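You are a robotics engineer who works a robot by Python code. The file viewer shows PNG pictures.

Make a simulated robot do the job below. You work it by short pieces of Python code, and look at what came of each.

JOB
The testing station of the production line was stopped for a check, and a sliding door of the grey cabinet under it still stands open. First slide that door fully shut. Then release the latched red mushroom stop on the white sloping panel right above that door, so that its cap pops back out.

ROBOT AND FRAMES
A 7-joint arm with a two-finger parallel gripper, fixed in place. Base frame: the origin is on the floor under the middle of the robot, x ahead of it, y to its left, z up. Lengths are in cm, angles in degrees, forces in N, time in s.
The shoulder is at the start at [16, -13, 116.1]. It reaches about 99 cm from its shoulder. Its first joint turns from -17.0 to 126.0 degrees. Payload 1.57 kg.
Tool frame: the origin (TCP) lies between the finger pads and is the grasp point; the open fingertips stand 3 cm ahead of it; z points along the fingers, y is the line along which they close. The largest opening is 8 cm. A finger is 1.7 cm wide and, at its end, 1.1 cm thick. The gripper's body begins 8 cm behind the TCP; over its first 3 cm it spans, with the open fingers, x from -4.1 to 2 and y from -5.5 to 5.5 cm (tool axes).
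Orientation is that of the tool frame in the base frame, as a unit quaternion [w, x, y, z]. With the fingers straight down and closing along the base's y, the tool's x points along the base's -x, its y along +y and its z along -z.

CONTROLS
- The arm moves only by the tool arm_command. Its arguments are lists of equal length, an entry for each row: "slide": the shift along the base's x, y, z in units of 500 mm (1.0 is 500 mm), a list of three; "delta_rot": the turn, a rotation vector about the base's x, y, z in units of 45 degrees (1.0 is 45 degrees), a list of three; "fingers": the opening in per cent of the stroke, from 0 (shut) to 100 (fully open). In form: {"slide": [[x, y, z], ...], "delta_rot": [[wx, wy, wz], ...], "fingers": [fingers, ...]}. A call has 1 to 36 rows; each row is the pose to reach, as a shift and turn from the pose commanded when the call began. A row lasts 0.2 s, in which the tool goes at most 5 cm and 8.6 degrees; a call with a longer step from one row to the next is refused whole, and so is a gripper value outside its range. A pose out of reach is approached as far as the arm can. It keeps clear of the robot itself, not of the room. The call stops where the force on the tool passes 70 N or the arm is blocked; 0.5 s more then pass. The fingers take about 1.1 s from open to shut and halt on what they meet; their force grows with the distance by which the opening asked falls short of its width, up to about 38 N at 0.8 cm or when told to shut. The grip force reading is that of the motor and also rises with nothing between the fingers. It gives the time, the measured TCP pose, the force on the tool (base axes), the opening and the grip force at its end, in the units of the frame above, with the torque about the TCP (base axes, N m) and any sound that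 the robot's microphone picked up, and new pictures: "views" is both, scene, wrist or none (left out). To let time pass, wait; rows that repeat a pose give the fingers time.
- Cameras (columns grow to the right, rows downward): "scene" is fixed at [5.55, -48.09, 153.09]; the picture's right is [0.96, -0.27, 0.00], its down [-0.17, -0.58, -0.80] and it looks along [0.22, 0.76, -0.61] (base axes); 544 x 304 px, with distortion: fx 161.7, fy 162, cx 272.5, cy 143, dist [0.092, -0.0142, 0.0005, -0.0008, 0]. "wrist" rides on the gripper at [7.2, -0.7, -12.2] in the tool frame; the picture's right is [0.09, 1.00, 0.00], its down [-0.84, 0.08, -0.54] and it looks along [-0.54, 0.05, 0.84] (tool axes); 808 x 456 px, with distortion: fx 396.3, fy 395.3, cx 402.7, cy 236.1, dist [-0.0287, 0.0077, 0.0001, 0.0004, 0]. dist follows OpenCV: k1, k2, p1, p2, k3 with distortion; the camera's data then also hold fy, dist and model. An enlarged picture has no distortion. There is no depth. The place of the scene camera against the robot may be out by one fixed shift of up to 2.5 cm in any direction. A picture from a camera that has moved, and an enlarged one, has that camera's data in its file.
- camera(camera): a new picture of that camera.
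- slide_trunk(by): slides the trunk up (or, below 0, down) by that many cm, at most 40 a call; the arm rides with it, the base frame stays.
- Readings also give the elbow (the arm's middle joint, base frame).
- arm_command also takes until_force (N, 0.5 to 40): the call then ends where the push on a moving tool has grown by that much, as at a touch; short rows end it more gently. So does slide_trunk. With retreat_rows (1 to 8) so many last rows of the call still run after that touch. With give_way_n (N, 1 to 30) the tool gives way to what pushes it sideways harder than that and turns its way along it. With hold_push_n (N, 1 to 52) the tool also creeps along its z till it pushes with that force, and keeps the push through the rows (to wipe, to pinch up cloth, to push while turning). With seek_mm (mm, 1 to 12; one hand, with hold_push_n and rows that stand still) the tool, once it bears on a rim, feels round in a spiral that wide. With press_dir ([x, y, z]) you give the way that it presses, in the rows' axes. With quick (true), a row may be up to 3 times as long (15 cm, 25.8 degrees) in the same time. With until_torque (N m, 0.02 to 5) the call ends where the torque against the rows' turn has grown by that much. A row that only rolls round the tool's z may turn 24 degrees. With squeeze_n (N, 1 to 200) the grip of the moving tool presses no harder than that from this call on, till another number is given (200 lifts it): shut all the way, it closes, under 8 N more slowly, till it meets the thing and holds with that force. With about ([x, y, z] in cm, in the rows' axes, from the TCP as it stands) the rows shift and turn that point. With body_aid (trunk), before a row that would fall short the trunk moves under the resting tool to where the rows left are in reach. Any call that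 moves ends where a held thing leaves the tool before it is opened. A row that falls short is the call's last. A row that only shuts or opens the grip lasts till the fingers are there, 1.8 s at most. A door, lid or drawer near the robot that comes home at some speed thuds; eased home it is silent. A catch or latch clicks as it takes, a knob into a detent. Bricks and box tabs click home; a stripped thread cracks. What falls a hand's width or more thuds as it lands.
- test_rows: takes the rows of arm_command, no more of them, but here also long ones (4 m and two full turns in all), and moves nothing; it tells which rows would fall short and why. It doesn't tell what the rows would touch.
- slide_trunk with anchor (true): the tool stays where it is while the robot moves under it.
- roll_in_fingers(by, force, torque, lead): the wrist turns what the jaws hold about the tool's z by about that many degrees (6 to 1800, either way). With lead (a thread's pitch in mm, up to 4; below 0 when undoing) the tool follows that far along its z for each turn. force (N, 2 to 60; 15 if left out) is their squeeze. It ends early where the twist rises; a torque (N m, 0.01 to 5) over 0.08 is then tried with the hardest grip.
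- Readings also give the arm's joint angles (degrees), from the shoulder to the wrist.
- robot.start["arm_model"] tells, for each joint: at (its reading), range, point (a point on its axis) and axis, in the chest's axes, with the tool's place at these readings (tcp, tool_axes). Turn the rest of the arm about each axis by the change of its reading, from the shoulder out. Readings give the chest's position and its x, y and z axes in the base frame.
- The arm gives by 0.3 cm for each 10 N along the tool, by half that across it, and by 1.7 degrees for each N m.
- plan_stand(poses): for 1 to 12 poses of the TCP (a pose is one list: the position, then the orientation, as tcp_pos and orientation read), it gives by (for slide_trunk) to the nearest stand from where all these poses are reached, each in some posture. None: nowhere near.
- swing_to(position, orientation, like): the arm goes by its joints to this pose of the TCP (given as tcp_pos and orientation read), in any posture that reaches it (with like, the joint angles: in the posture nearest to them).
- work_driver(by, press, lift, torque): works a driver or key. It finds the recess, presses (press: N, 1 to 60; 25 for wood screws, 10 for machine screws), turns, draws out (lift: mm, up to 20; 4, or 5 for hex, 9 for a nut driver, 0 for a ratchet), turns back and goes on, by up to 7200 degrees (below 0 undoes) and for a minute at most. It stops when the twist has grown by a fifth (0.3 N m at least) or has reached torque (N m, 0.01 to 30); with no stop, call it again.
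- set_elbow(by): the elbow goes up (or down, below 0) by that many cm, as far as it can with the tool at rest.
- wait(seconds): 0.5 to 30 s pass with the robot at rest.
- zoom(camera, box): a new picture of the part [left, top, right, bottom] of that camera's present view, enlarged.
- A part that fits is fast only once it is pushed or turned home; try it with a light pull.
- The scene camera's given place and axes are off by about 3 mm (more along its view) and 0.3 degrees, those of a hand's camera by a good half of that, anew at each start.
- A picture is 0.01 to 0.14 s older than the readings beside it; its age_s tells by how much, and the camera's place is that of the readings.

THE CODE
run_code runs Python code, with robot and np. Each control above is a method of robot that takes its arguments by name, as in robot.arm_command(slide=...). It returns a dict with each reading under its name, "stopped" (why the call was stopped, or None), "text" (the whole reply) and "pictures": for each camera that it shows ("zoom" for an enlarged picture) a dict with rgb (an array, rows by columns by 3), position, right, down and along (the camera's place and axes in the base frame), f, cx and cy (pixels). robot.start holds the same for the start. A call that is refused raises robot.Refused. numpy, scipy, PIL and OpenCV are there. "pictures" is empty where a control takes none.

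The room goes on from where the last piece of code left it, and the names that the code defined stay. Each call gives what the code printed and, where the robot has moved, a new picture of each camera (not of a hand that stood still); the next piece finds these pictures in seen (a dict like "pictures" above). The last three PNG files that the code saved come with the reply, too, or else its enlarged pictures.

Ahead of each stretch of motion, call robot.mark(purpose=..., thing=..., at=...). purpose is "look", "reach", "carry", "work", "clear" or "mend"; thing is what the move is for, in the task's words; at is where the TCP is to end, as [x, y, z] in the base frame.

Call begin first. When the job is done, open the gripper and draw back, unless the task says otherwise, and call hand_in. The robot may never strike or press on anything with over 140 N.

Request:
begin()

```text
The code runs in /workdir/runs/start0.
t: 0.0
tcp_pos: [51.29, 2.47, 137.31]
orientation: [0.0, 0.001, 1.0, 0.0]
contact_force: [0.6, 0.9, -0.3]
torque: [-0.01, -0.03, 0.02]
gripper_width: 8.01
grip_force: 0.1
joint angles: [0.7, -2.0, 23.5, 92.6, 0.8, 89.3, 22.8]
elbow: [18.39, -11.44, 156.17]
trunk travel left (down, up): [-73.6, 5.4]
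chest position: [16.05, 0.04, 116.17]
chest axes: [[1.0, -0.0004, -0.0003], [0.0004, 1.0, -0.0003], [0.0003, 0.0003, 1.0]]
at 0 s; pictures: scene, wrist
```

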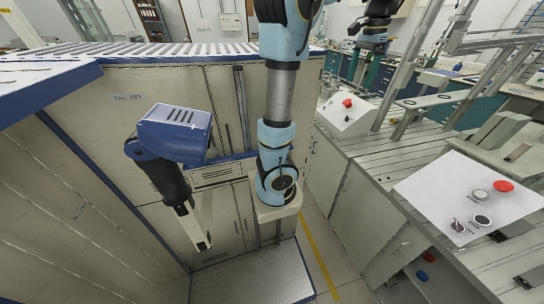

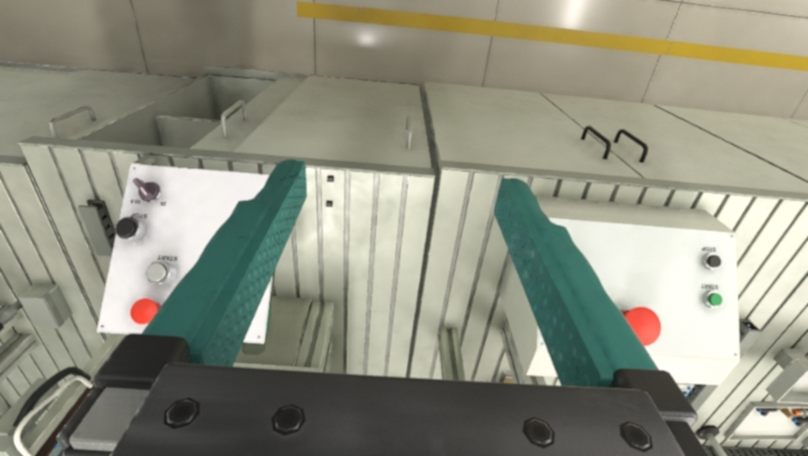

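```python
import pickle
from PIL import Image
s=robot.start
print(s.keys())
print(s['arm_model'])
for k,v in s['pictures'].items():
    print(k,{a:b for a,b in v.items() if a!='rgb'})
z1=robot.zoom(camera='scene',box=[340,120,544,304])
z2=robot.zoom(camera='wrist',box=[0,40,320,220])
z3=robot.zoom(camera='wrist',box=[60,150,330,370])
for z in (z1,z2,z3): print(z['text'], z['pictures']['zoom']['rgb'].shape)
```

```text
dict_keys(['stopped', 'text', 't', 'tcp_pos', 'orientation', 'contact_force', 'torque', 'gripper_width', 'grip_force', 'joint angles', 'elbow', 'trunk travel left (down, up)', 'chest position', 'chest axes', 'pictures', 'arm_model'])
{'at': [0.68, -1.96, 23.48, 92.55, 0.77, 89.25, 22.82], 'range': [[-15.0, 124.0], [-18.0, 155.0], [-147.0, 147.0], [2.0, 147.0], [-164.0, 164.0], [-115.0, 115.0], [-172.0, 172.0]], 'point': [[-0.04, -13.03, -9.96], [-0.04, -13.04, 0.04], [-0.46, -13.03, 12.12], [2.16, -11.52, 40.42], [12.73, -7.02, 44.18], [35.12, 2.38, 43.87], [35.12, 2.38, 36.87]], 'axis': [[0.0003, 0.0003, -1.0], [0.0119, 0.9999, 0.0003], [-0.0345, 0.0001, 0.9994], [-0.3873, 0.9218, -0.0135], [0.9219, 0.3872, -0.0127], [-0.3872, 0.922, 0.0], [0.0003, 0.0001, -1.0]], 'slides': [False, False, False, False, False, False, False], 'tcp': [35.13, 2.38, 21.37], 'tool_axes': [[-1.0, 0.0007, -0.0003], [0.0007, 1.0, 0.0001], [0.0003, 0.0001, -1.0]]}
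scene {'position': array([  5.55, -48.09, 153.09]), 'right': array([ 0.9616, -0.2744,  0.    ]), 'down': array([-0.1663, -0.5828, -0.7954]), 'along': array([ 0.2183,  0.7649, -0.6061]), 'f': 161.7, 'cx': 272.5, 'cy': 143.0, 'fy': 162.0, 'dist': array([ 0.092 , -0.0142,  0.0005, -0.0008,  0.    ]), 'model': 'radial', 'age_s': 0.048}
wrist {'position': array([ 44.09,   1.77, 149.64]), 'right': array([-0.0922,  0.9958, -0.001 ]), 'down': array([0.8366, 0.078 , 0.5422]), 'along': array([ 0.54  ,  0.0491, -0.8402]), 'f': 396.3, 'cx': 402.7, 'cy': 236.1, 'fy': 395.3, 'dist': array([-0.0287,  0.0077,  0.0001,  0.0004,  0.    ]), 'model': 'radial', 'age_s': 0.026}
1.79 times; it has an f, cx and cy of its own (307, 544, 3)
2.44 times; it has an f, cx and cy of its own (455, 808, 3)
2.02 times; it has an f, cx and cy of its own (455, 808, 3)
at 0 s; pictures: 002_zoom.png, 003_zoom.png, 004_zoom.png
```

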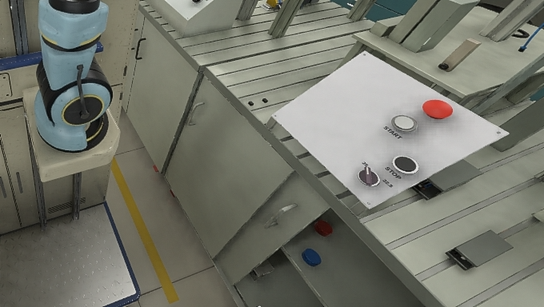

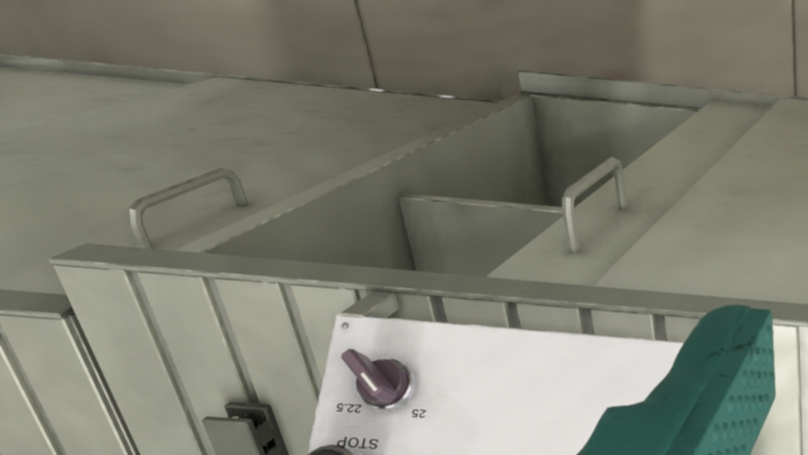

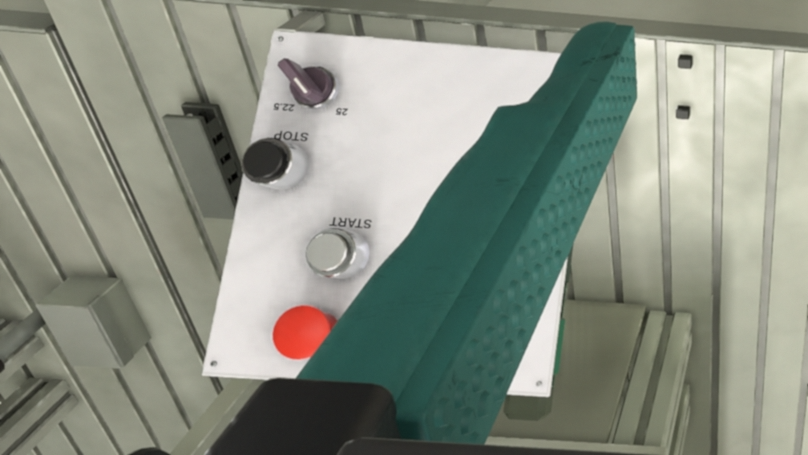

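```python
import cv2
def ray(p,u,v):
    fy=p.get('fy',p['f'])
    if p.get('dist') is not None and np.any(p.get('dist')):
        K=np.array([[p['f'],0,p['cx']],[0,fy,p['cy']],[0,0,1]])
        x,y=cv2.undistortPoints(np.array([[[u,v]]],float),K,np.array(p['dist'],float))[0,0]
    else:
        x,y=(u-p['cx'])/p['f'],(v-p['cy'])/fy
    d=x*np.array(p['right'])+y*np.array(p['down'])+np.array(p['along'])
    return np.array(p['position'],float),d/np.linalg.norm(d)
def tri(*rays):
    A=np.zeros((3,3));b=np.zeros(3)
    for o,d in rays:
        M=np.eye(3)-np.outer(d,d);A+=M;b+=M@o
    X=np.linalg.solve(A,b)
    return X,[round(float(np.linalg.norm(np.cross(X-o,d))),2) for o,d in rays]
def proj(p,X):
    d=np.array(X,float)-p['position']
    x,y,z=d@p['right'],d@p['down'],d@p['along']
    x/=z;y/=z
    if p.get('dist') is not None and np.any(p.get('dist')):
        k1,k2,p1,p2,k3=p['dist'];r2=x*x+y*y
        g=1+k1*r2+k2*r2**2+k3*r2**3
        x,y=x*g+2*p1*x*y+p2*(r2+2*x*x),y*g+p1*(r2+2*y*y)+2*p2*x*y
    return np.array([p['cx']+p['f']*x,p['cy']+p.get('fy',p['f'])*y])
def save(p,name,scale=1):
    im=Image.fromarray(p['rgb'])
    if scale!=1: im=im.resize((int(im.width*scale),int(im.height*scale)),Image.LANCZOS)
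    im.save(name)
def Z(cam,box):
    return robot.zoom(camera=cam,box=box)['pictures']['zoom']
Z1,Z2,Z3=[z['pictures']['zoom'] for z in (z1,z2,z3)]
A=Z('scene',[350,215,480,304]);save(A,'a.png',2)
B=Z('scene',[385,145,544,255]);save(B,'b.png',2)
C=Z('scene',[470,165,540,205]);save(C,'c.png',2)
for p in (A,B,C): print({a:b for a,b in p.items() if a!='rgb'},p['rgb'].shape)
```

```text
{'position': array([  5.55, -48.09, 153.09]), 'right': array([ 0.9616, -0.2744,  0.    ]), 'down': array([-0.1663, -0.5828, -0.7954]), 'along': array([ 0.2183,  0.7649, -0.6061]), 'f': 593.4, 'cx': -204.7, 'cy': -238.4, 'age_s': 0.048} (307, 544, 3)
{'position': array([  5.55, -48.09, 153.09]), 'right': array([ 0.9616, -0.2744,  0.    ]), 'down': array([-0.1663, -0.5828, -0.7954]), 'along': array([ 0.2183,  0.7649, -0.6061]), 'f': 481.8, 'cx': -243.2, 'cy': -4.7, 'age_s': 0.048} (307, 544, 3)
{'position': array([  5.55, -48.09, 153.09]), 'right': array([ 0.9616, -0.2744,  0.    ]), 'down': array([-0.1663, -0.5828, -0.7954]), 'along': array([ 0.2183,  0.7649, -0.6061]), 'f': 1340.1, 'cx': -1456.1, 'cy': -159.5, 'age_s': 0.048} (307, 544, 3)
at 0 s; pictures: a.png, b.png, c.png
```

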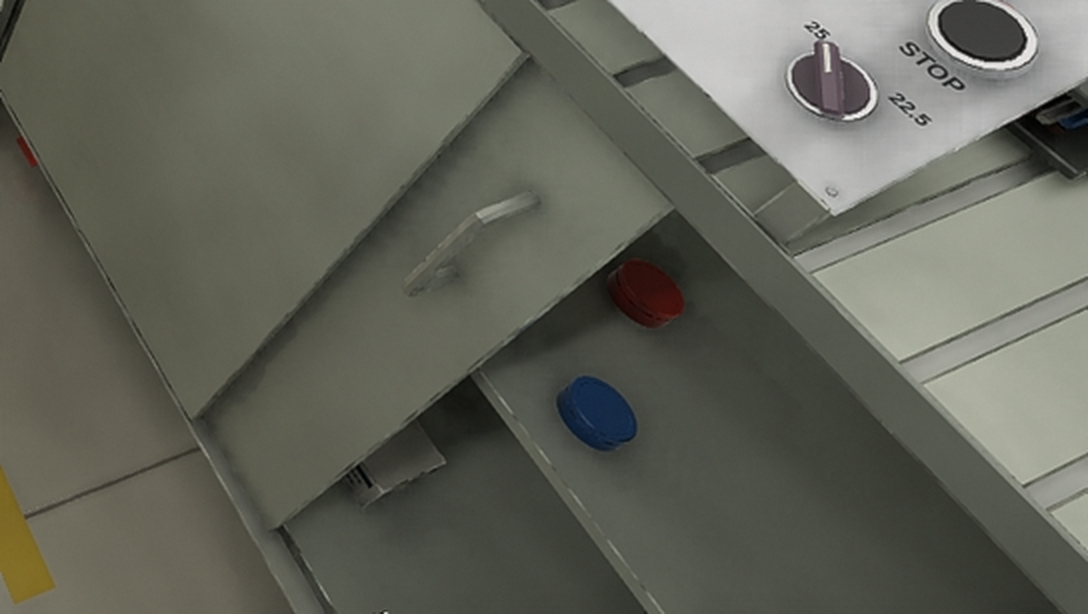

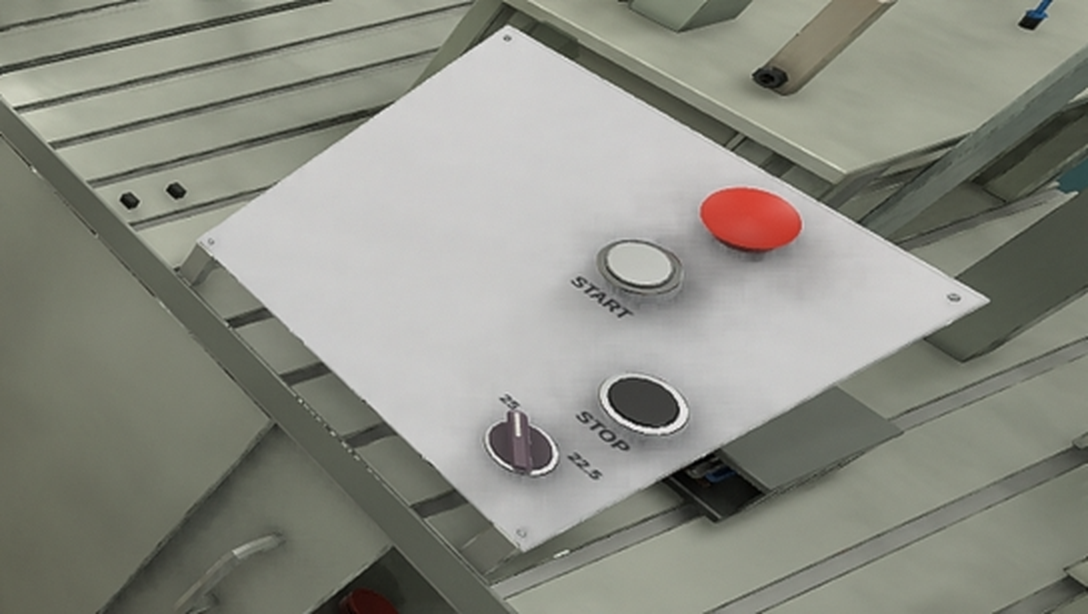

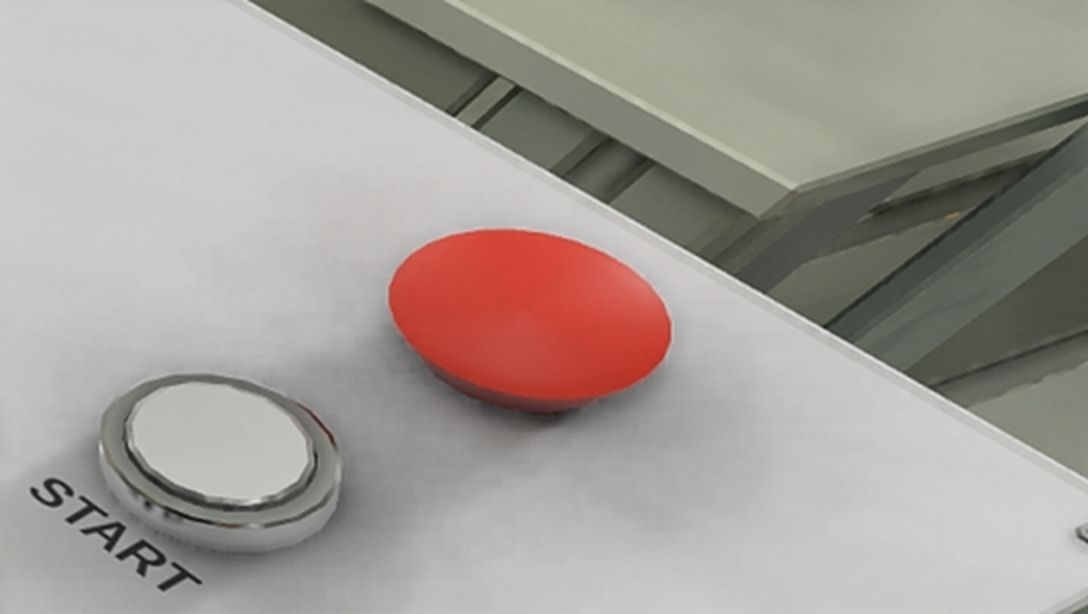

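```python
def r2(p,u,v,s=2): return ray(p,(u+0.5)/s-0.5,(v+0.5)/s-0.5)
pairs={
'scr_nr':(r2(B,521,533),ray(Z3,280,39)),
'scr_fr':(r2(B,953,297),ray(Z3,213,364)),
'scr_fl':(r2(B,507,38),ray(Z3,539,383)),
'blk1':(r2(B,129,200),ray(Z3,685,61)),
'blk2':(r2(B,176,190),ray(Z3,683,112)),
'red':(r2(B,750,220),ray(Z3,302,332)),
'start':(r2(B,639,263),ray(Z3,327,252)),
'stop':(r2(B,643,402),ray(Z3,264,159)),
'h_topfoot':(r2(A,535,200),ray(Z2,575,250)),
'h_topcor':(r2(A,478,218),ray(Z2,567,198)),
'h_botcor':(r2(A,408,290),ray(Z2,617,162)),
'h_botfoot':(r2(A,450,272),ray(Z2,623,207)),
'door_bot':(r2(A,278,527),ray(Z2,703,104)),
'door2_bot':(r2(A,195,417),ray(Z2,778,98)),
}
P={}
for k,v in pairs.items():
    X,e=tri(*v);P[k]=X;print(k,X.round(1),e)
n=np.cross(P['scr_fr']-P['scr_nr'],P['scr_fl']-P['scr_fr']);n/=np.linalg.norm(n);print(n)
W1=Z('wrist',[180,70,300,160]);save(W1,'a.png')
W2=Z('wrist',[0,70,220,200]);save(W2,'b.png')
W3=Z('wrist',[260,60,500,200]);save(W3,'c.png')
```

```text
scr_nr [ 72.9 -39.2  90.5] [0.2, 0.2]
scr_fr [ 91.  -39.1 107.6] [0.33, 0.33]
scr_fl [ 91.3 -15.8 107.3] [0.24, 0.24]
blk1 [74.1 -8.2 86.1] [0.04, 0.04]
blk2 [79.1 -8.4 86. ] [0.05, 0.05]
red [ 87.7 -32.2 107.2] [0.29, 0.29]
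start [ 83.3 -31.4 103.5] [0.24, 0.24]
stop [ 78.6 -37.   99.1] [0.19, 0.19]
h_topfoot [ 73.7 -31.6  71.8] [0.04, 0.04]
h_topcor [ 69.3 -31.5  71.8] [0.06, 0.06]
h_botcor [ 69.4 -31.5  60.4] [0.08, 0.08]
h_botfoot [ 73.4 -31.4  60.3] [0.05, 0.05]
door_bot [ 73.5 -35.9  16.1] [0.06, 0.06]
door2_bot [ 72.2 -26.5  14.7] [0.23, 0.23]
[-0.68863178  0.01783491  0.72489185]
at 0 s; pictures: a.png, b.png, c.png
```

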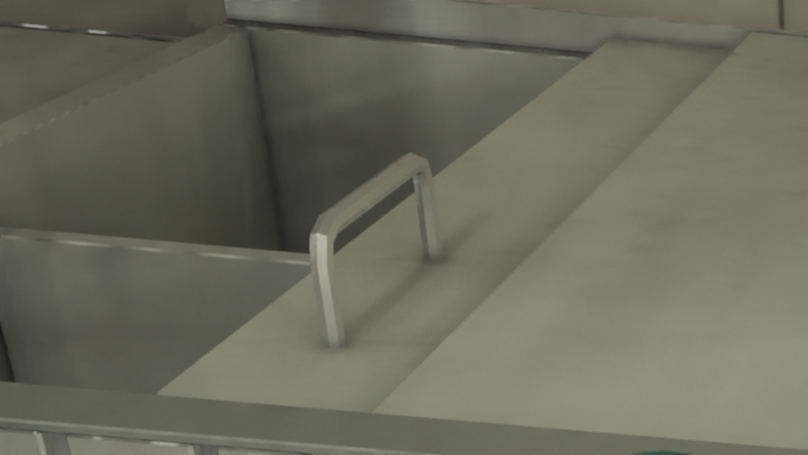

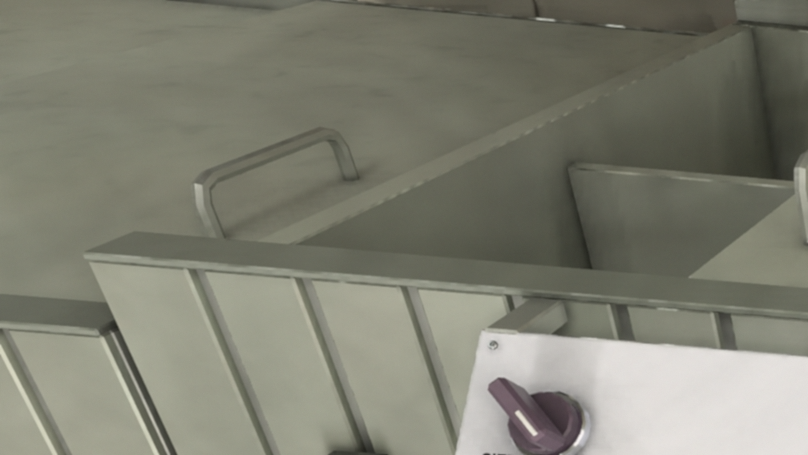

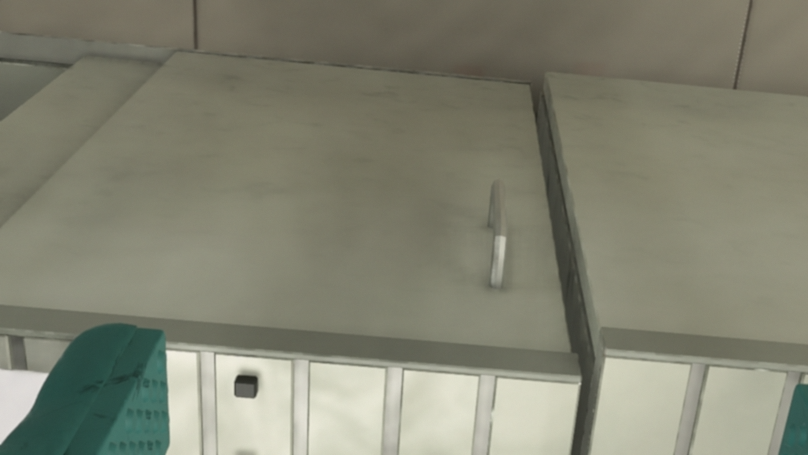

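```python
def hit(r,n,d):
    o,v=r;n=np.array(n,float);t=(d-o@n)/(v@n);return o+t*v
print('side inner bottom',hit(ray(W1,247,27),[0,0,1],15.5).round(1))
print('door edge bottom',hit(ray(W1,612,39),[0,0,1],15.5).round(1))
print('front door bottom R',hit(ray(W1,750,33),[0,0,1],15.5).round(1))
print('front door bottom L',hit(ray(W3,530,85),[0,0,1],15.5).round(1))
for uv in [(300,243),(500,137),(745,30)]:
    print('side inner edge',hit(ray(W2,*uv),[1,0,0],75).round(1))
print('table corner R',hit(ray(W2,86,255),[0,0,1],85.5).round(1))
print('table edge',hit(ray(W2,800,312),[0,0,1],85.5).round(1))
print('table corner L',hit(ray(W3,580,378),[0,0,1],85.5).round(1))
print('table under',hit(ray(W2,135,232),[1,0,0],71.5).round(1))
for uv in [(200,182),(325,130)]:
    print('neigh handle',hit(ray(W2,*uv),[1,0,0],69.5).round(1),hit(ray(W2,*uv),[1,0,0],72.5).round(1))
print('neigh foot',hit(ray(W2,350,177),[0,0,1],60.3).round(1))
print('left handle',hit(ray(W3,500,237),[0,0,1],71.8).round(1),hit(ray(W3,497,287),[0,0,1],71.8).round(1))
from scipy.spatial.transform import Rotation as R
def q_of(M):
    x,y,z,w=R.from_matrix(M).as_quat();return [w,x,y,z]
def M_of(q):
    w,x,y,z=q;return R.from_quat([x,y,z,w]).as_matrix()
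def frame(zd,yd):
    z=np.array(zd,float);z/=np.linalg.norm(z);y=np.array(yd,float);y-=z*(y@z);y/=np.linalg.norm(y)
    return np.column_stack([np.cross(y,z),y,z])
for pitch in (0,15,25,35):
    a=np.radians(pitch)
    M=frame([np.cos(a),0,-np.sin(a)],[0,1,0])
    q=q_of(M)
    r=robot.plan_stand(poses=[[58,-31.5,70]+q,[69.5,-31.5,66]+q,[69.5,-45,66]+q,[69.5,-60,66]+q])
    print(pitch,r['text'])
Mr=frame(-n,[0,1,0])
print(robot.plan_stand(poses=[list(P['red'])+q_of(Mr)])['text'])
```

```text
side inner bottom [ 74.5 -58.3  15.5]
door edge bottom [ 73.1 -34.9  15.5]
front door bottom R [ 71.9 -26.   15.5]
front door bottom L [71.8  9.5 15.5]
side inner edge [ 75.  -58.8  75.7]
side inner edge [ 75.  -60.1  53.6]
side inner edge [ 75.  -59.   15.2]
table corner R [ 72.5 -61.4  85.5]
table edge [ 72.3 -26.9  85.5]
table corner L [72.3  9.9 85.5]
table under [ 71.5 -59.5  84.5]
neigh handle [ 69.5 -57.4  82.1] [ 72.5 -64.3  74.2]
neigh handle [ 69.5 -57.8  72.3] [ 72.5 -64.8  63.2]
neigh foot [ 76.5 -66.4  60.3]
left handle [69.3  5.4 71.8] [72.5  5.5 71.8]
0 by: -30.0
15 by: -20.0
25 by: -20.0
35 by: -20.0
by: 0.0
at 0 s; pictures: scene, wrist
```

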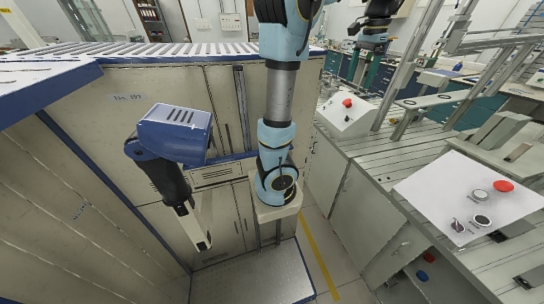

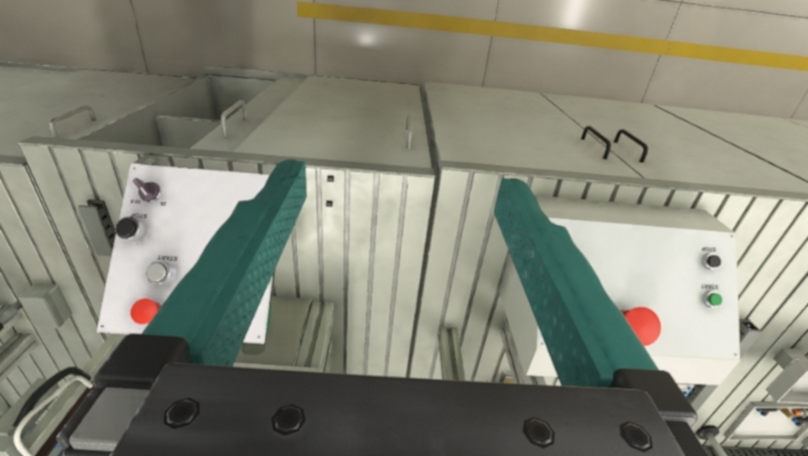

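```python
am=s['arm_model']
AT=np.array(am['at']);PT=np.array(am['point']);AX=np.array(am['axis']);AX/=np.linalg.norm(AX,axis=1)[:,None];RG=np.array(am['range'])
def fk(q,chest):
    Rm=np.eye(3);t=np.zeros(3);pts=[];axs=[]
    for i in range(7):
        pts.append(Rm@PT[i]+t+chest);axs.append(Rm@AX[i])
        Ri=R.from_rotvec(AX[i]*np.radians(q[i]-AT[i])).as_matrix()
        t=t+Rm@(PT[i]-Ri@PT[i]);Rm=Rm@Ri
    return Rm@np.array(am['tcp'])+t+chest,Rm@np.array(am['tool_axes']).T,np.array(pts),np.array(axs)
def ik(q,p,M,chest,it=60):
    q=np.array(q,float)
    for _ in range(it):
        x,Mx,pts,axs=fk(q,chest)
        e=np.r_[(p-x)/30,R.from_matrix(M@Mx.T).as_rotvec()]
        if np.linalg.norm(e)<1e-4:break
        J=np.array([np.r_[np.cross(axs[i],x-pts[i])/30,axs[i]] for i in range(7)]).T
        dq=J.T@np.linalg.solve(J@J.T+1e-3*np.eye(6),e)
        dq*=min(1,0.2/np.abs(dq).max())
        q=np.clip(q+np.degrees(dq),RG[:,0],RG[:,1])
    return q,np.linalg.norm(e)
def sim(q,chest,way,nn=12,show=3):
    p0,M0,_,_=fk(q,chest)
    for p1,M1 in way:
        p1=np.array(p1,float);rv=R.from_matrix(M1@M0.T).as_rotvec()
        for k in range(1,nn+1):
            u=k/nn
            q,e=ik(q,p0+(p1-p0)*u,R.from_rotvec(rv*u).as_matrix()@M0,chest)
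            if k%(nn//show)==0: print('   ',(p0+(p1-p0)*u).round(0),q.round(0),round(e,3),'elbow',fk(q,chest)[2][3].round(0))
        p0,M0=p1,M1
    return q
def Mp(pitch):
    a=np.radians(pitch);return frame([np.cos(a),0,-np.sin(a)],[0,1,0])
for dz in (-20,-30):
  for pitch in (25,45):
    print(dz,pitch)
    M=Mp(pitch);g=np.array([69.2,-31.5,66.5])
    sim(AT,np.array([16.05,0.04,116.17+dz]),[(g-9*M[:,2],M),(g,M),(g+[0,-24,0],M),([58,-54,80],M),([62,-38,112],Mr),(P['red'],Mr)])
```

```text
-20 25
    [ 54.  -9. 102.] [  7. -10.  13. 128.  -0.  40.   6.] 0.0 elbow [ 13. -12. 137.]
    [ 58. -20.  86.] [ -12.   13.  -30.  147.  144.   29. -156.] 0.089 elbow [ 29. -12. 135.]
    [ 61. -32.  70.] [  11.   61.  -26.  138.  150.   90. -167.] 0.0 elbow [ 52. -22. 112.]
    [ 64. -32.  69.] [  10.   62.  -24.  133.  152.   86. -166.] 0.0 elbow [ 53. -21. 112.]
    [ 66. -32.  68.] [   9.   64.  -23.  129.  154.   83. -165.] 0.0 elbow [ 53. -21. 111.]
    [ 69. -32.  66.] [   9.   65.  -22.  124.  155.   79. -163.] 0.0 elbow [ 53. -20. 110.]
    [ 69. -40.  66.] [  16.   67.  -26.  117.  146.   78. -159.] 0.0 elbow [ 53. -25. 109.]
    [ 69. -48.  66.] [  22.   70.  -30.  107.  139.   77. -153.] 0.0 elbow [ 51. -30. 107.]
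    [ 69. -56.  66.] [  29.   73.  -32.   95.  133.   76. -146.] 0.0 elbow [ 50. -34. 105.]
    [ 65. -55.  71.] [  29.   67.  -35.  103.  129.   79. -147.] 0.0 elbow [ 48. -33. 109.]
    [ 62. -54.  76.] [  29.   61.  -38.  110.  125.   83. -147.] 0.0 elbow [ 47. -33. 113.]
    [ 58. -54.  80.] [  29.   55.  -42.  116.  120.   85. -148.] 0.0 elbow [ 45. -32. 117.]
    [ 59. -49.  91.] [  14.   36.  -52.  123.  108.   70. -135.] 0.0 elbow [ 40. -22. 127.]
    [ 61. -43. 101.] [  -5.   18.  -62.  120.   85.   51. -110.] 0.0 elbow [ 30. -15. 134.]
    [ 62. -38. 112.] [-15.   1. -54. 109.  41.  41. -63.] 0.0 elbow [ 19. -15. 136.]
    [ 71. -36. 110.] [-14.  14. -52. 101.  52.  42. -65.] 0.0 elbow [ 28. -13. 135.]
    [ 79. -34. 109.] [-11.  25. -48.  90.  58.  44. -61.] 0.0 elbow [ 36. -12. 132.]
    [ 88. -32. 107.] [ -9.  37. -47.  75.  60.  46. -53.] 0.0 elbow [ 43. -12. 127.]
-20 45
    [ 55.  -9. 103.] [  8.  -6.  14. 122.  -0.  49.   6.] 0.0 elbow [ 16. -12. 137.]
    [ 59. -20.  88.] [ 36.  10.  25. 139.  36.   4. -48.] 0.0 elbow [ 25. -18. 135.]
    [ 63. -32.  73.] [ 73.  56.  49. 135.   9. -32. -61.] 0.0 elbow [ 29. -45. 117.]
    [ 65. -32.  71.] [ 70.  60.  47. 131.   9. -32. -62.] 0.0 elbow [ 31. -46. 114.]
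    [ 67. -32.  69.] [ 67.  63.  46. 126.   9. -33. -63.] 0.0 elbow [ 33. -46. 112.]
    [ 69. -32.  66.] [ 64.  66.  44. 122.   9. -32. -63.] 0.0 elbow [ 35. -46. 110.]
    [ 69. -40.  66.] [ 70.  67.  44. 115.   5. -21. -65.] 0.0 elbow [ 31. -48. 110.]
    [ 69. -48.  66.] [ 75.  69.  44. 105.   2. -10. -66.] 0.0 elbow [ 28. -50. 108.]
    [ 69. -56.  66.] [ 78.  72.  44.  93.  -1.   2. -68.] 0.0 elbow [ 27. -51. 106.]
    [ 65. -55.  71.] [ 84.  65.  46. 101.  -0.   2. -68.] 0.0 elbow [ 23. -50. 111.]
    [ 62. -54.  76.] [ 90.  59.  49. 108.   0.   4. -67.] 0.0 elbow [ 19. -49. 115.]
    [ 58. -54.  80.] [ 97.  53.  54. 113.   1.   6. -67.] 0.0 elbow [ 15. -47. 118.]
    [ 59. -49.  91.] [ 99.  38.  61. 118.   8.  11. -60.] 0.0 elbow [ 15. -39. 127.]
    [ 61. -43. 101.] [105.  23.  72. 116.  15.  21. -53.] 0.0 elbow [ 15. -30. 133.]
    [ 62. -38. 112.] [123.   8.  91. 109.  24.  36. -50.] 0.0 elbow [ 16. -20. 136.]
    [ 71. -36. 110.] [ 80.  16.  61. 101.   5.  30. -28.] 0.0 elbow [ 22. -25. 134.]
    [ 79. -34. 109.] [ 57.  25.  46.  90.  -9.  30. -14.] 0.0 elbow [ 29. -28. 132.]
    [ 88. -32. 107.] [ 41.  35.  37.  75. -18.  34.  -6.] 0.0 elbow [ 37. -28. 128.]
-30 25
    [54. -9. 95.] [  7. -11.  13. 124.   1.  45.   6.] 0.0 elbow [ 12. -12. 126.]
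    [ 58. -20.  83.] [-15.   0. -30. 146. -52. -13.  40.] 0.0 elbow [ 20. -14. 126.]
    [ 61. -32.  70.] [  7.  44. -33. 144. -38. -80.  17.] 0.0 elbow [ 46. -19. 113.]
    [ 64. -32.  69.] [  6.  46. -31. 139. -35. -77.  19.] 0.0 elbow [ 47. -18. 112.]
    [ 66. -32.  68.] [  5.  48. -29. 135. -33. -75.  20.] 0.0 elbow [ 48. -18. 110.]
    [ 69. -32.  66.] [  5.  51. -28. 131. -31. -73.  21.] 0.0 elbow [ 49. -18. 109.]
    [ 69. -40.  66.] [ 13.  53. -31. 123. -40. -73.  26.] 0.0 elbow [ 49. -23. 108.]
    [ 69. -48.  66.] [ 20.  57. -33. 113. -48. -73.  32.] 0.0 elbow [ 49. -27. 106.]
    [ 69. -56.  66.] [ 27.  61. -35. 101. -54. -73.  39.] 0.0 elbow [ 48. -32. 103.]
    [ 65. -55.  71.] [ 27.  54. -38. 107. -59. -76.  39.] 0.0 elbow [ 46. -31. 107.]
    [ 62. -54.  76.] [ 27.  48. -41. 113. -64. -78.  40.] 0.0 elbow [ 43. -30. 111.]
    [ 58. -54.  80.] [ 27.  41. -45. 117. -70. -79.  41.] 0.0 elbow [ 40. -29. 115.]
    [ 59. -49.  91.] [ 11.  23. -54. 118. -86. -62.  59.] 0.0 elbow [ 33. -20. 122.]
    [ 61. -43. 101.] [  -8.    6.  -60.  110. -117.  -48.   93.] 0.0 elbow [ 23. -15. 126.]
    [ 62. -38. 112.] [ -15.   -1.  -53.   94. -151.  -53.  132.] 0.0 elbow [ 18. -16. 127.]
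    [ 71. -36. 110.] [ -13.   11.  -52.   87. -140.  -53.  130.] 0.0 elbow [ 27. -14. 125.]
    [ 79. -34. 109.] [ -10.   23.  -49.   76. -133.  -55.  133.] 0.0 elbow [ 35. -13. 122.]
    [ 88. -32. 107.] [  -5.   36.  -47.   59. -129.  -58.  140.] 0.0 elbow [ 42. -14. 117.]
-30 45
    [55. -9. 96.] [  8.  -8.  13. 118.   0.  54.   5.] 0.0 elbow [ 15. -12. 127.]
    [ 59. -20.  84.] [ 13.   1.   0. 134.  22.  17. -33.] 0.0 elbow [ 20. -14. 126.]
    [ 63. -32.  73.] [  29.   25.   -2.  136.  132.   30. -159.] 0.0 elbow [ 34. -23. 121.]
    [ 65. -32.  71.] [  27.   29.   -2.  133.  136.   31. -161.] 0.0 elbow [ 37. -24. 119.]
    [ 67. -32.  69.] [  25.   34.   -3.  129.  139.   32. -162.] 0.0 elbow [ 39. -24. 118.]
    [ 69. -32.  66.] [  24.   38.   -3.  126.  141.   32. -163.] 0.0 elbow [ 41. -24. 116.]
    [ 69. -40.  66.] [  35.   41.   -0.  118.  124.   30. -155.] 0.0 elbow [ 40. -30. 114.]
    [ 69. -48.  66.] [  44.   44.    2.  108.  106.   29. -142.] 0.0 elbow [ 38. -35. 112.]
    [ 69. -56.  66.] [  49.   49.   -0.   96.   88.   32. -127.] 0.0 elbow [ 38. -38. 110.]
    [ 65. -55.  71.] [  50.   42.   -2.  103.   85.   35. -125.] 0.0 elbow [ 35. -36. 114.]
    [ 62. -54.  76.] [  52.   35.   -4.  107.   81.   37. -122.] 0.0 elbow [ 32. -34. 117.]
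    [ 58. -54.  80.] [  53.   28.   -6.  111.   75.   41. -118.] 0.0 elbow [ 29. -31. 120.]
    [ 59. -49.  91.] [ 45.  14.  -8. 111.  61.  41. -96.] 0.0 elbow [ 25. -23. 124.]
    [ 61. -43. 101.] [ 38.   4.  -9. 106.  45.  45. -72.] 0.0 elbow [ 21. -18. 126.]
    [ 62. -38. 112.] [ 33.  -1.  -5.  94.  31.  54. -50.] 0.0 elbow [ 19. -15. 127.]
    [ 71. -36. 110.] [ 29.   8.  -2.  87.  26.  49. -41.] 0.0 elbow [ 24. -18. 126.]
    [ 79. -34. 109.] [ 23.  18.  -1.  76.  21.  47. -32.] 0.0 elbow [ 31. -19. 123.]
    [ 88. -32. 107.] [ 17.  30.  -2.  59.  17.  50. -25.] 0.0 elbow [ 38. -20. 119.]
at 0 s; pictures: none, as the robot has not moved
```

```python
for dz in (-32,):
  for pitch in (50,57):
    print(dz,pitch)
    M=Mp(pitch);g=np.array([69.5,-31.5,66.5])
    sim(AT,np.array([16.05,0.04,116.17+dz]),[(g+[-7,0,5],M),(g,M),(g+[0,-24,0],M),([58,-54,80],M),([66,-38,112],Mr),(P['red'],Mr)])
M=Mp(55);q=q_of(M)
print(robot.plan_stand(poses=[[62,-31.5,71]+q,[69.5,-31.5,66]+q,[69.5,-57,66]+q,list(P['red'])+q_of(Mr),list(P['red']+10*n)+q_of(Mr)])['text'])
```

```text
-32 50
    [55. -9. 94.] [  8.  -7.  14. 117.   0.  57.   5.] 0.0 elbow [ 15. -12. 125.]
    [ 59. -20.  83.] [ 14.   1.   2. 132.  15.  22. -25.] 0.0 elbow [ 20. -14. 124.]
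    [ 62. -32.  72.] [  38.   23.    9.  134.  126.   19. -154.] 0.0 elbow [ 31. -24. 120.]
    [ 65. -32.  70.] [  35.   27.    8.  130.  130.   20. -157.] 0.0 elbow [ 34. -25. 118.]
    [ 67. -32.  68.] [  32.   31.    6.  127.  133.   20. -158.] 0.0 elbow [ 36. -25. 117.]
    [ 70. -32.  66.] [  30.   34.    5.  123.  136.   20. -159.] 0.0 elbow [ 39. -26. 115.]
    [ 70. -40.  66.] [  47.   38.   16.  116.  115.   15. -149.] 0.0 elbow [ 36. -33. 113.]
    [ 70. -48.  66.] [  57.   43.   21.  106.   78.   13. -119.] 0.0 elbow [ 34. -38. 111.]
    [ 70. -56.  66.] [  54.   47.    9.   94.   65.   25. -106.] 0.0 elbow [ 36. -39. 109.]
    [ 66. -55.  71.] [  56.   40.    8.  100.   64.   28. -105.] 0.0 elbow [ 33. -36. 113.]
    [ 62. -54.  76.] [  58.   32.    6.  105.   61.   32. -104.] 0.0 elbow [ 30. -34. 116.]
    [ 58. -54.  80.] [  59.   25.    4.  108.   58.   37. -101.] 0.0 elbow [ 27. -31. 119.]
    [ 61. -49.  91.] [ 52.  14.   2. 106.  49.  41. -82.] 0.0 elbow [ 25. -24. 122.]
    [ 63. -43. 101.] [ 45.   7.   2.  99.  38.  47. -62.] 0.0 elbow [ 22. -19. 124.]
    [ 66. -38. 112.] [ 39.   4.   4.  86.  27.  55. -43.] 0.0 elbow [ 21. -17. 124.]
    [ 73. -36. 110.] [ 34.  11.   6.  79.  21.  51. -35.] 0.0 elbow [ 26. -19. 123.]
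    [ 80. -34. 109.] [ 27.  20.   6.  69.  15.  50. -27.] 0.0 elbow [ 32. -21. 121.]
    [ 88. -32. 107.] [ 21.  31.   5.  55.  11.  53. -21.] 0.0 elbow [ 38. -21. 117.]
-32 57
    [55. -9. 94.] [  8.  -6.  14. 115.   0.  59.   6.] 0.0 elbow [ 16. -12. 125.]
    [ 59. -20.  83.] [ 16.   2.   4. 129.   9.  28. -19.] 0.0 elbow [ 21. -14. 124.]
    [ 62. -32.  72.] [ 62.  27.  40. 130.  51.  -2. -82.] 0.0 elbow [ 28. -31. 119.]
    [ 65. -32.  70.] [ 58.  31.  37. 127.  52.  -3. -82.] 0.0 elbow [ 30. -32. 117.]
    [ 67. -32.  68.] [ 54.  35.  35. 123.  52.  -5. -82.] 0.0 elbow [ 33. -32. 115.]
    [ 70. -32.  66.] [ 50.  38.  32. 119.  53.  -5. -83.] 0.0 elbow [ 35. -33. 114.]
    [ 70. -40.  66.] [ 51.  39.  23. 112.  51.   5. -85.] 0.0 elbow [ 35. -34. 113.]
    [ 70. -48.  66.] [ 51.  42.  15. 102.  47.  16. -85.] 0.0 elbow [ 36. -36. 111.]
    [ 70. -56.  66.] [ 52.  47.   9.  90.  42.  26. -83.] 0.0 elbow [ 36. -38. 109.]
    [ 66. -55.  71.] [ 55.  40.   9.  97.  42.  28. -84.] 0.0 elbow [ 33. -36. 113.]
    [ 62. -54.  76.] [ 57.  33.   9. 101.  42.  32. -84.] 0.0 elbow [ 30. -34. 116.]
    [ 58. -54.  80.] [ 60.  26.   8. 105.  41.  36. -84.] 0.0 elbow [ 27. -31. 119.]
    [ 61. -49.  91.] [ 55.  15.   7. 103.  38.  42. -72.] 0.0 elbow [ 25. -24. 122.]
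    [ 63. -43. 101.] [ 49.   7.   8.  97.  33.  48. -58.] 0.0 elbow [ 22. -19. 124.]
    [ 66. -38. 112.] [ 45.   4.  10.  86.  27.  55. -43.] 0.0 elbow [ 21. -17. 124.]
    [ 73. -36. 110.] [ 38.  12.  12.  79.  19.  51. -34.] 0.0 elbow [ 26. -20. 123.]
    [ 80. -34. 109.] [ 31.  20.  12.  69.  12.  50. -25.] 0.0 elbow [ 32. -21. 121.]
    [ 88. -32. 107.] [ 24.  31.  10.  55.   7.  52. -19.] 0.0 elbow [ 38. -22. 117.]
by: -10.0
at 0 s; pictures: scene, wrist
```

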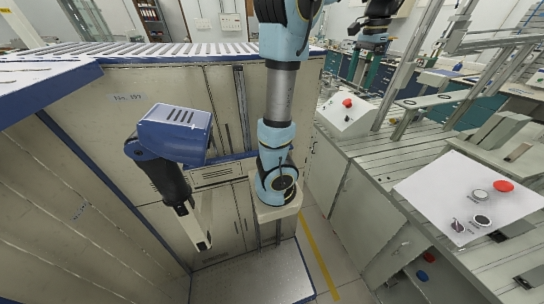

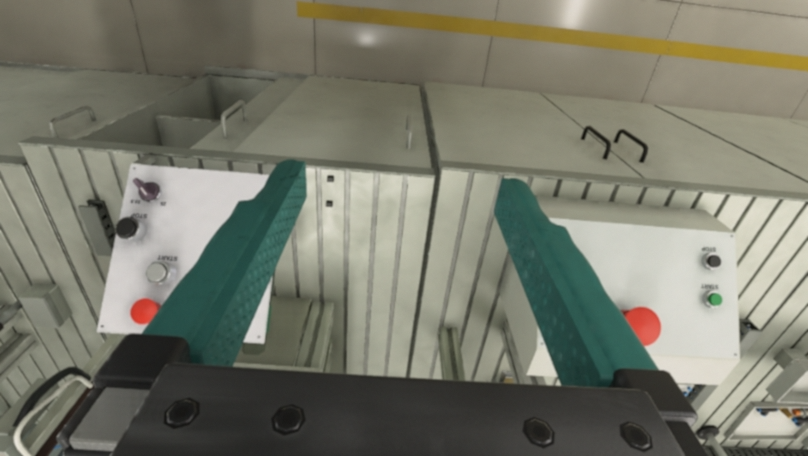

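```python
from scipy.interpolate import CubicSpline
cur={'p':np.array(s['tcp_pos']),'M':M_of(s['orientation']),'f':100.0}
def sync(r):
    cur['p']=np.array(r['tcp_pos'],float);cur['M']=M_of(r['orientation'])
def rows(pts,M1=None,f1=None,v=4.0,w=7.0,nmin=3,hold=0):
    pts=np.array([cur['p']]+[np.array(p,float) for p in pts])
    M1=cur['M'] if M1 is None else M1; f1=cur['f'] if f1 is None else f1
    d=np.r_[0,np.cumsum(np.linalg.norm(np.diff(pts,axis=0),axis=1))]
    rv=R.from_matrix(M1@cur['M'].T).as_rotvec();ang=np.degrees(np.linalg.norm(rv))
    if d[-1]<1e-6: cs=lambda u:pts[0];L=0
    else:
        c0=CubicSpline(d/d[-1],pts,bc_type='natural');uu=np.linspace(0,1,200);pp=c0(uu)
        ll=np.r_[0,np.cumsum(np.linalg.norm(np.diff(pp,axis=0),axis=1))];L=ll[-1]
        cs=lambda u:c0(np.interp(u*L,ll,uu))
    for N in range(nmin,37):
        k=np.arange(N)+0.5;sp=np.minimum(1,np.minimum(k,N-k)/2.5);u=np.cumsum(sp)/sp.sum()
        if sp.max()/sp.sum()*L<=v and sp.max()/sp.sum()*ang<=w:break
    u=list(u)+[1.0]*hold
    return dict(slide=[((cs(x)-cur['p'])/50).tolist() for x in u],delta_rot=[(np.degrees(rv)*x/45).tolist() for x in u],fingers=[float(np.clip(cur['f']+(f1-cur['f'])*x,0,100)) for x in u]),(pts[-1],M1,f1)
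def go(pts,M1=None,f1=None,v=4.0,w=7.0,nmin=3,hold=0,**kw):
    rw,(p,M,f)=rows(pts,M1,f1,v,w,nmin,hold)
    r=robot.arm_command(**rw,**kw)
    cur.update(p=p,M=M,f=f)
    if r['stopped'] or 'give_way_n' in kw or 'hold_push_n' in kw: sync(r)
    print(r['text']);return r
pre=[62.5,-31.5,72]
robot.mark(purpose='reach',thing='handle of the open sliding door',at=[69.6,-31.5,66.5])
r=robot.slide_trunk(by=-33);print(r['text']);sync(r)
for pitch in (45,52,58):
    rw,_=rows([pre],Mp(pitch),55)
    print(pitch,len(rw['slide']),robot.test_rows(**rw)['text'])
```

```text
t: 4.5
tcp_pos: [51.21, 2.53, 104.5]
orientation: [0.0, 0.001, 1.0, 0.0]
contact_force: [0.3, -1.5, -0.4]
torque: [0.0, 0.0, 0.02]
gripper_width: 8.01
grip_force: 0.1
joint angles: [2.0, -1.9, 24.8, 92.3, 0.8, 89.4, 22.9]
elbow: [18.37, -11.55, 123.65]
trunk travel left (down, up): [-40.6, 38.4]
chest position: [16.06, 0.05, 83.14]
chest axes: [[1.0, 0.0, -0.0003], [0.0, 1.0, -0.0003], [0.0003, 0.0003, 1.0]]
45 15 every row is in reach
52 15 every row is in reach
58 15 every row is in reach
at 5 s; pictures: scene, wrist
```

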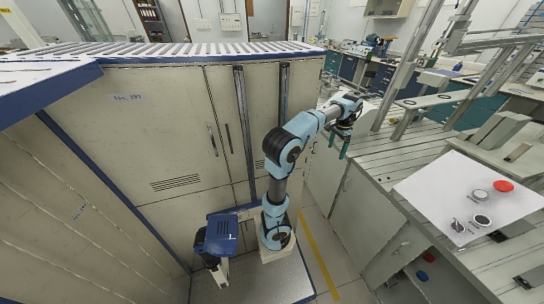

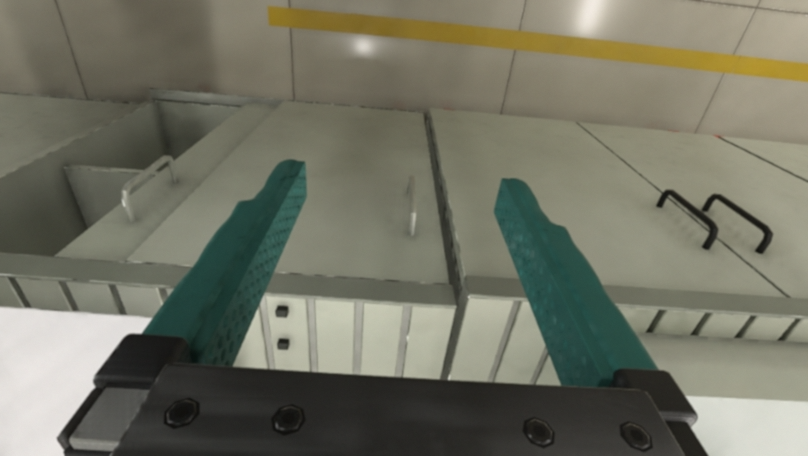

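```python
V1=Z('wrist',[90,140,220,235]);save(V1,'a.png')
V2=Z('wrist',[0,70,330,290]);save(V2,'b.png')
for k in ['h_topfoot','h_topcor','h_botcor','h_botfoot']: print(k,proj(V1,P[k]).round(0),proj(W1,P[k]).round(0))
for k in ['blk1','blk2']: print(k,proj(seen['wrist'],P[k]).round(0))
print(tri(ray(seen['wrist'],282,311),ray(Z3,685,61)),tri(ray(seen['wrist'],283,344),ray(Z3,683,112)))
```

```text
h_topfoot [306. 389.] [335. 341.]
h_topcor [264. 250.] [321. 234.]
h_botcor [478.  95.] [420. 164.]
h_botfoot [510. 207.] [433. 252.]
blk1 [283. 311.]
blk2 [285. 343.]
(array([74.13960937, -8.25741222, 86.0637    ]), [0.05, 0.05]) (array([79.07080699, -8.46682498, 86.20290511]), [0.07, 0.07])
at 5 s; pictures: a.png, b.png
```

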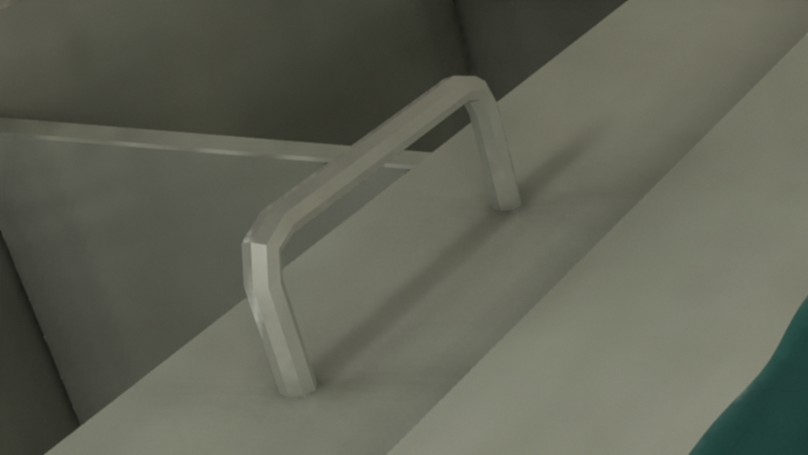

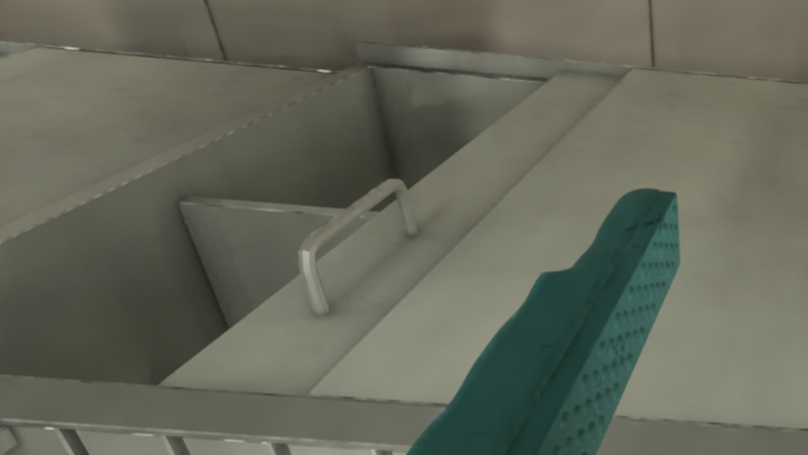

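```python
Md=Mp(50)
r=go([[63.5,-31.6,71]],Md,55,views='both')
V3=r['pictures']['wrist']
for k in ['h_topfoot','h_topcor','h_botcor','h_botfoot']: print(k,proj(V3,P[k]).round(0))
V4=Z('wrist',[250,80,560,340]);save(V4,'a.png')
```

```text
t: 9.3
tcp_pos: [63.53, -31.65, 70.92]
orientation: [0.343, -0.002, 0.939, -0.001]
contact_force: [-0.1, -0.4, 0.8]
torque: [-0.01, 0.01, -0.01]
gripper_width: 4.32
grip_force: 0.0
joint angles: [39.0, 22.9, 10.9, 132.1, 124.0, 17.9, -151.1]
elbow: [31.22, -24.37, 118.44]
joints allow a turn about the tool's z of: [360.0, -30.0]
trunk travel left (down, up): [-40.6, 38.4]
chest position: [16.09, 0.06, 83.05]
chest axes: [[1.0, 0.0, -0.0004], [0.0, 1.0, 0.0001], [0.0004, -0.0001, 1.0]]
h_topfoot [392. 288.]
h_topcor [398. 275.]
h_botcor [411.  83.]
h_botfoot [406. 120.]
at 9 s; pictures: scene, wrist, a.png
```

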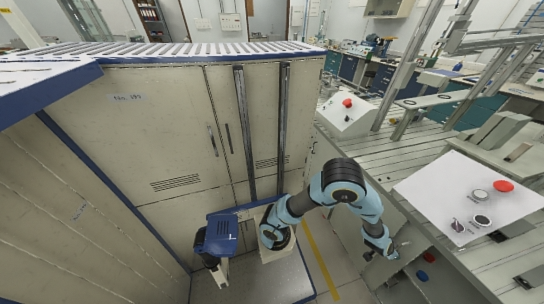

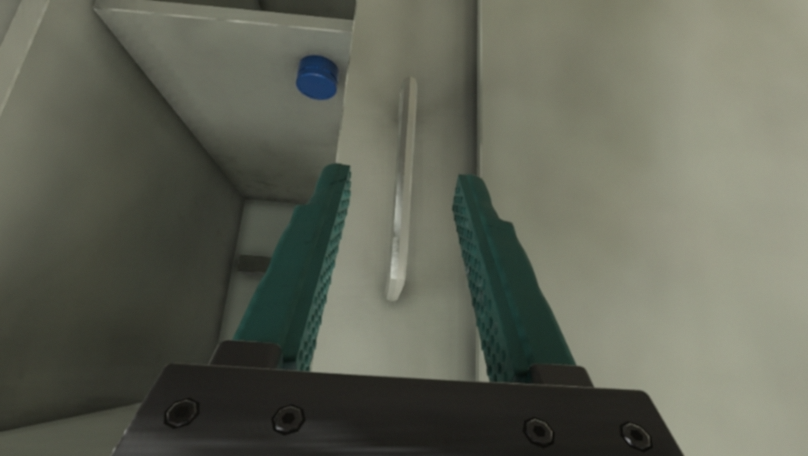

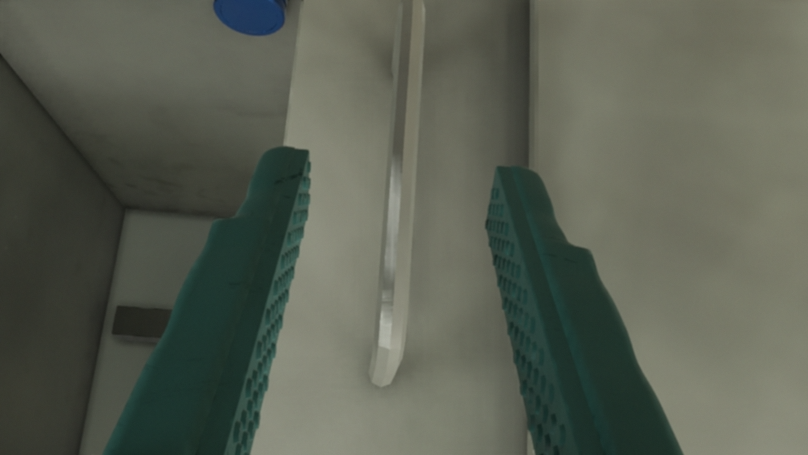

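```python
print(tri(ray(V4,381,375),ray(V1,296,390),ray(W1,335,343)))
print(tri(ray(V4,402,160),ray(V1,362,160)))
yb=hit(ray(V4,402,160),[1,0,0],69.5);print(yb)
print(hit(ray(V1,362,160),[0,1,0],yb[1]),hit(ray(W1,368,193),[0,1,0],yb[1]))
print('door edge',hit(ray(V3,345,90),[1,0,0],73.4))
print('side',hit(ray(V3,20,70),[1,0,0],74.6),hit(ray(V3,10,40),[1,0,0],74.6))
print('shelf corner',tri(ray(V3,95,8),ray(V2,180,203),ray(W2,569,167)))
```

```text
(array([ 73.56305079, -31.56489633,  72.15585466]), [0.03, 0.1, 0.11])
(array([ 69.00652738, -31.67012833,  66.42239451]), [0.12, 0.12])
[ 69.5        -31.56110868  66.07719959]
[ 68.90495873 -31.56110868  66.78871158] [ 69.1265246  -31.56110868  66.49308775]
door edge [ 73.4        -35.79234154  58.39814419]
side [ 74.6        -58.63559456  58.30712981] [ 74.6        -60.1781492   55.87307104]
shelf corner (array([ 78.21432573, -58.66296408,  48.81382285]), [0.04, 0.15, 0.12])
at 9 s; pictures: none, as the robot has not moved
```

```python
g=[69.2,-31.6,66.3]
robot.mark(purpose='reach',thing='handle of the open sliding door',at=g)
rw,(p,M,f)=rows([g],Md,40,v=2.0)
rw['slide']+=[rw['slide'][-1]];rw['delta_rot']+=[rw['delta_rot'][-1]];rw['fingers']+=[0]
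r=robot.arm_command(**rw,squeeze_n=30);cur.update(p=p,M=M,f=0);print(r['text'])
rw,_=rows([[69.2,-58,66.3]]);print(robot.test_rows(**rw)['text'])
```

```text
t: 12.2
tcp_pos: [69.33, -31.35, 66.19]
orientation: [0.34, 0.0, 0.94, 0.0]
contact_force: [0.5, 1.9, 0.5]
torque: [0.0, 0.03, 0.06]
gripper_width: 0.89
grip_force: 27.8
joint angles: [25.5, 32.9, -0.1, 123.6, 128.9, 20.9, -150.9]
elbow: [38.69, -23.83, 114.81]
joints allow a turn about the tool's z of: [360.0, -50.0]
trunk travel left (down, up): [-40.6, 38.4]
chest position: [16.14, -0.04, 83.04]
chest axes: [[1.0, 0.0, -0.0005], [0.0, 1.0, 0.0], [0.0005, 0.0, 1.0]]
every row is in reach
at 12 s; pictures: scene, wrist
```

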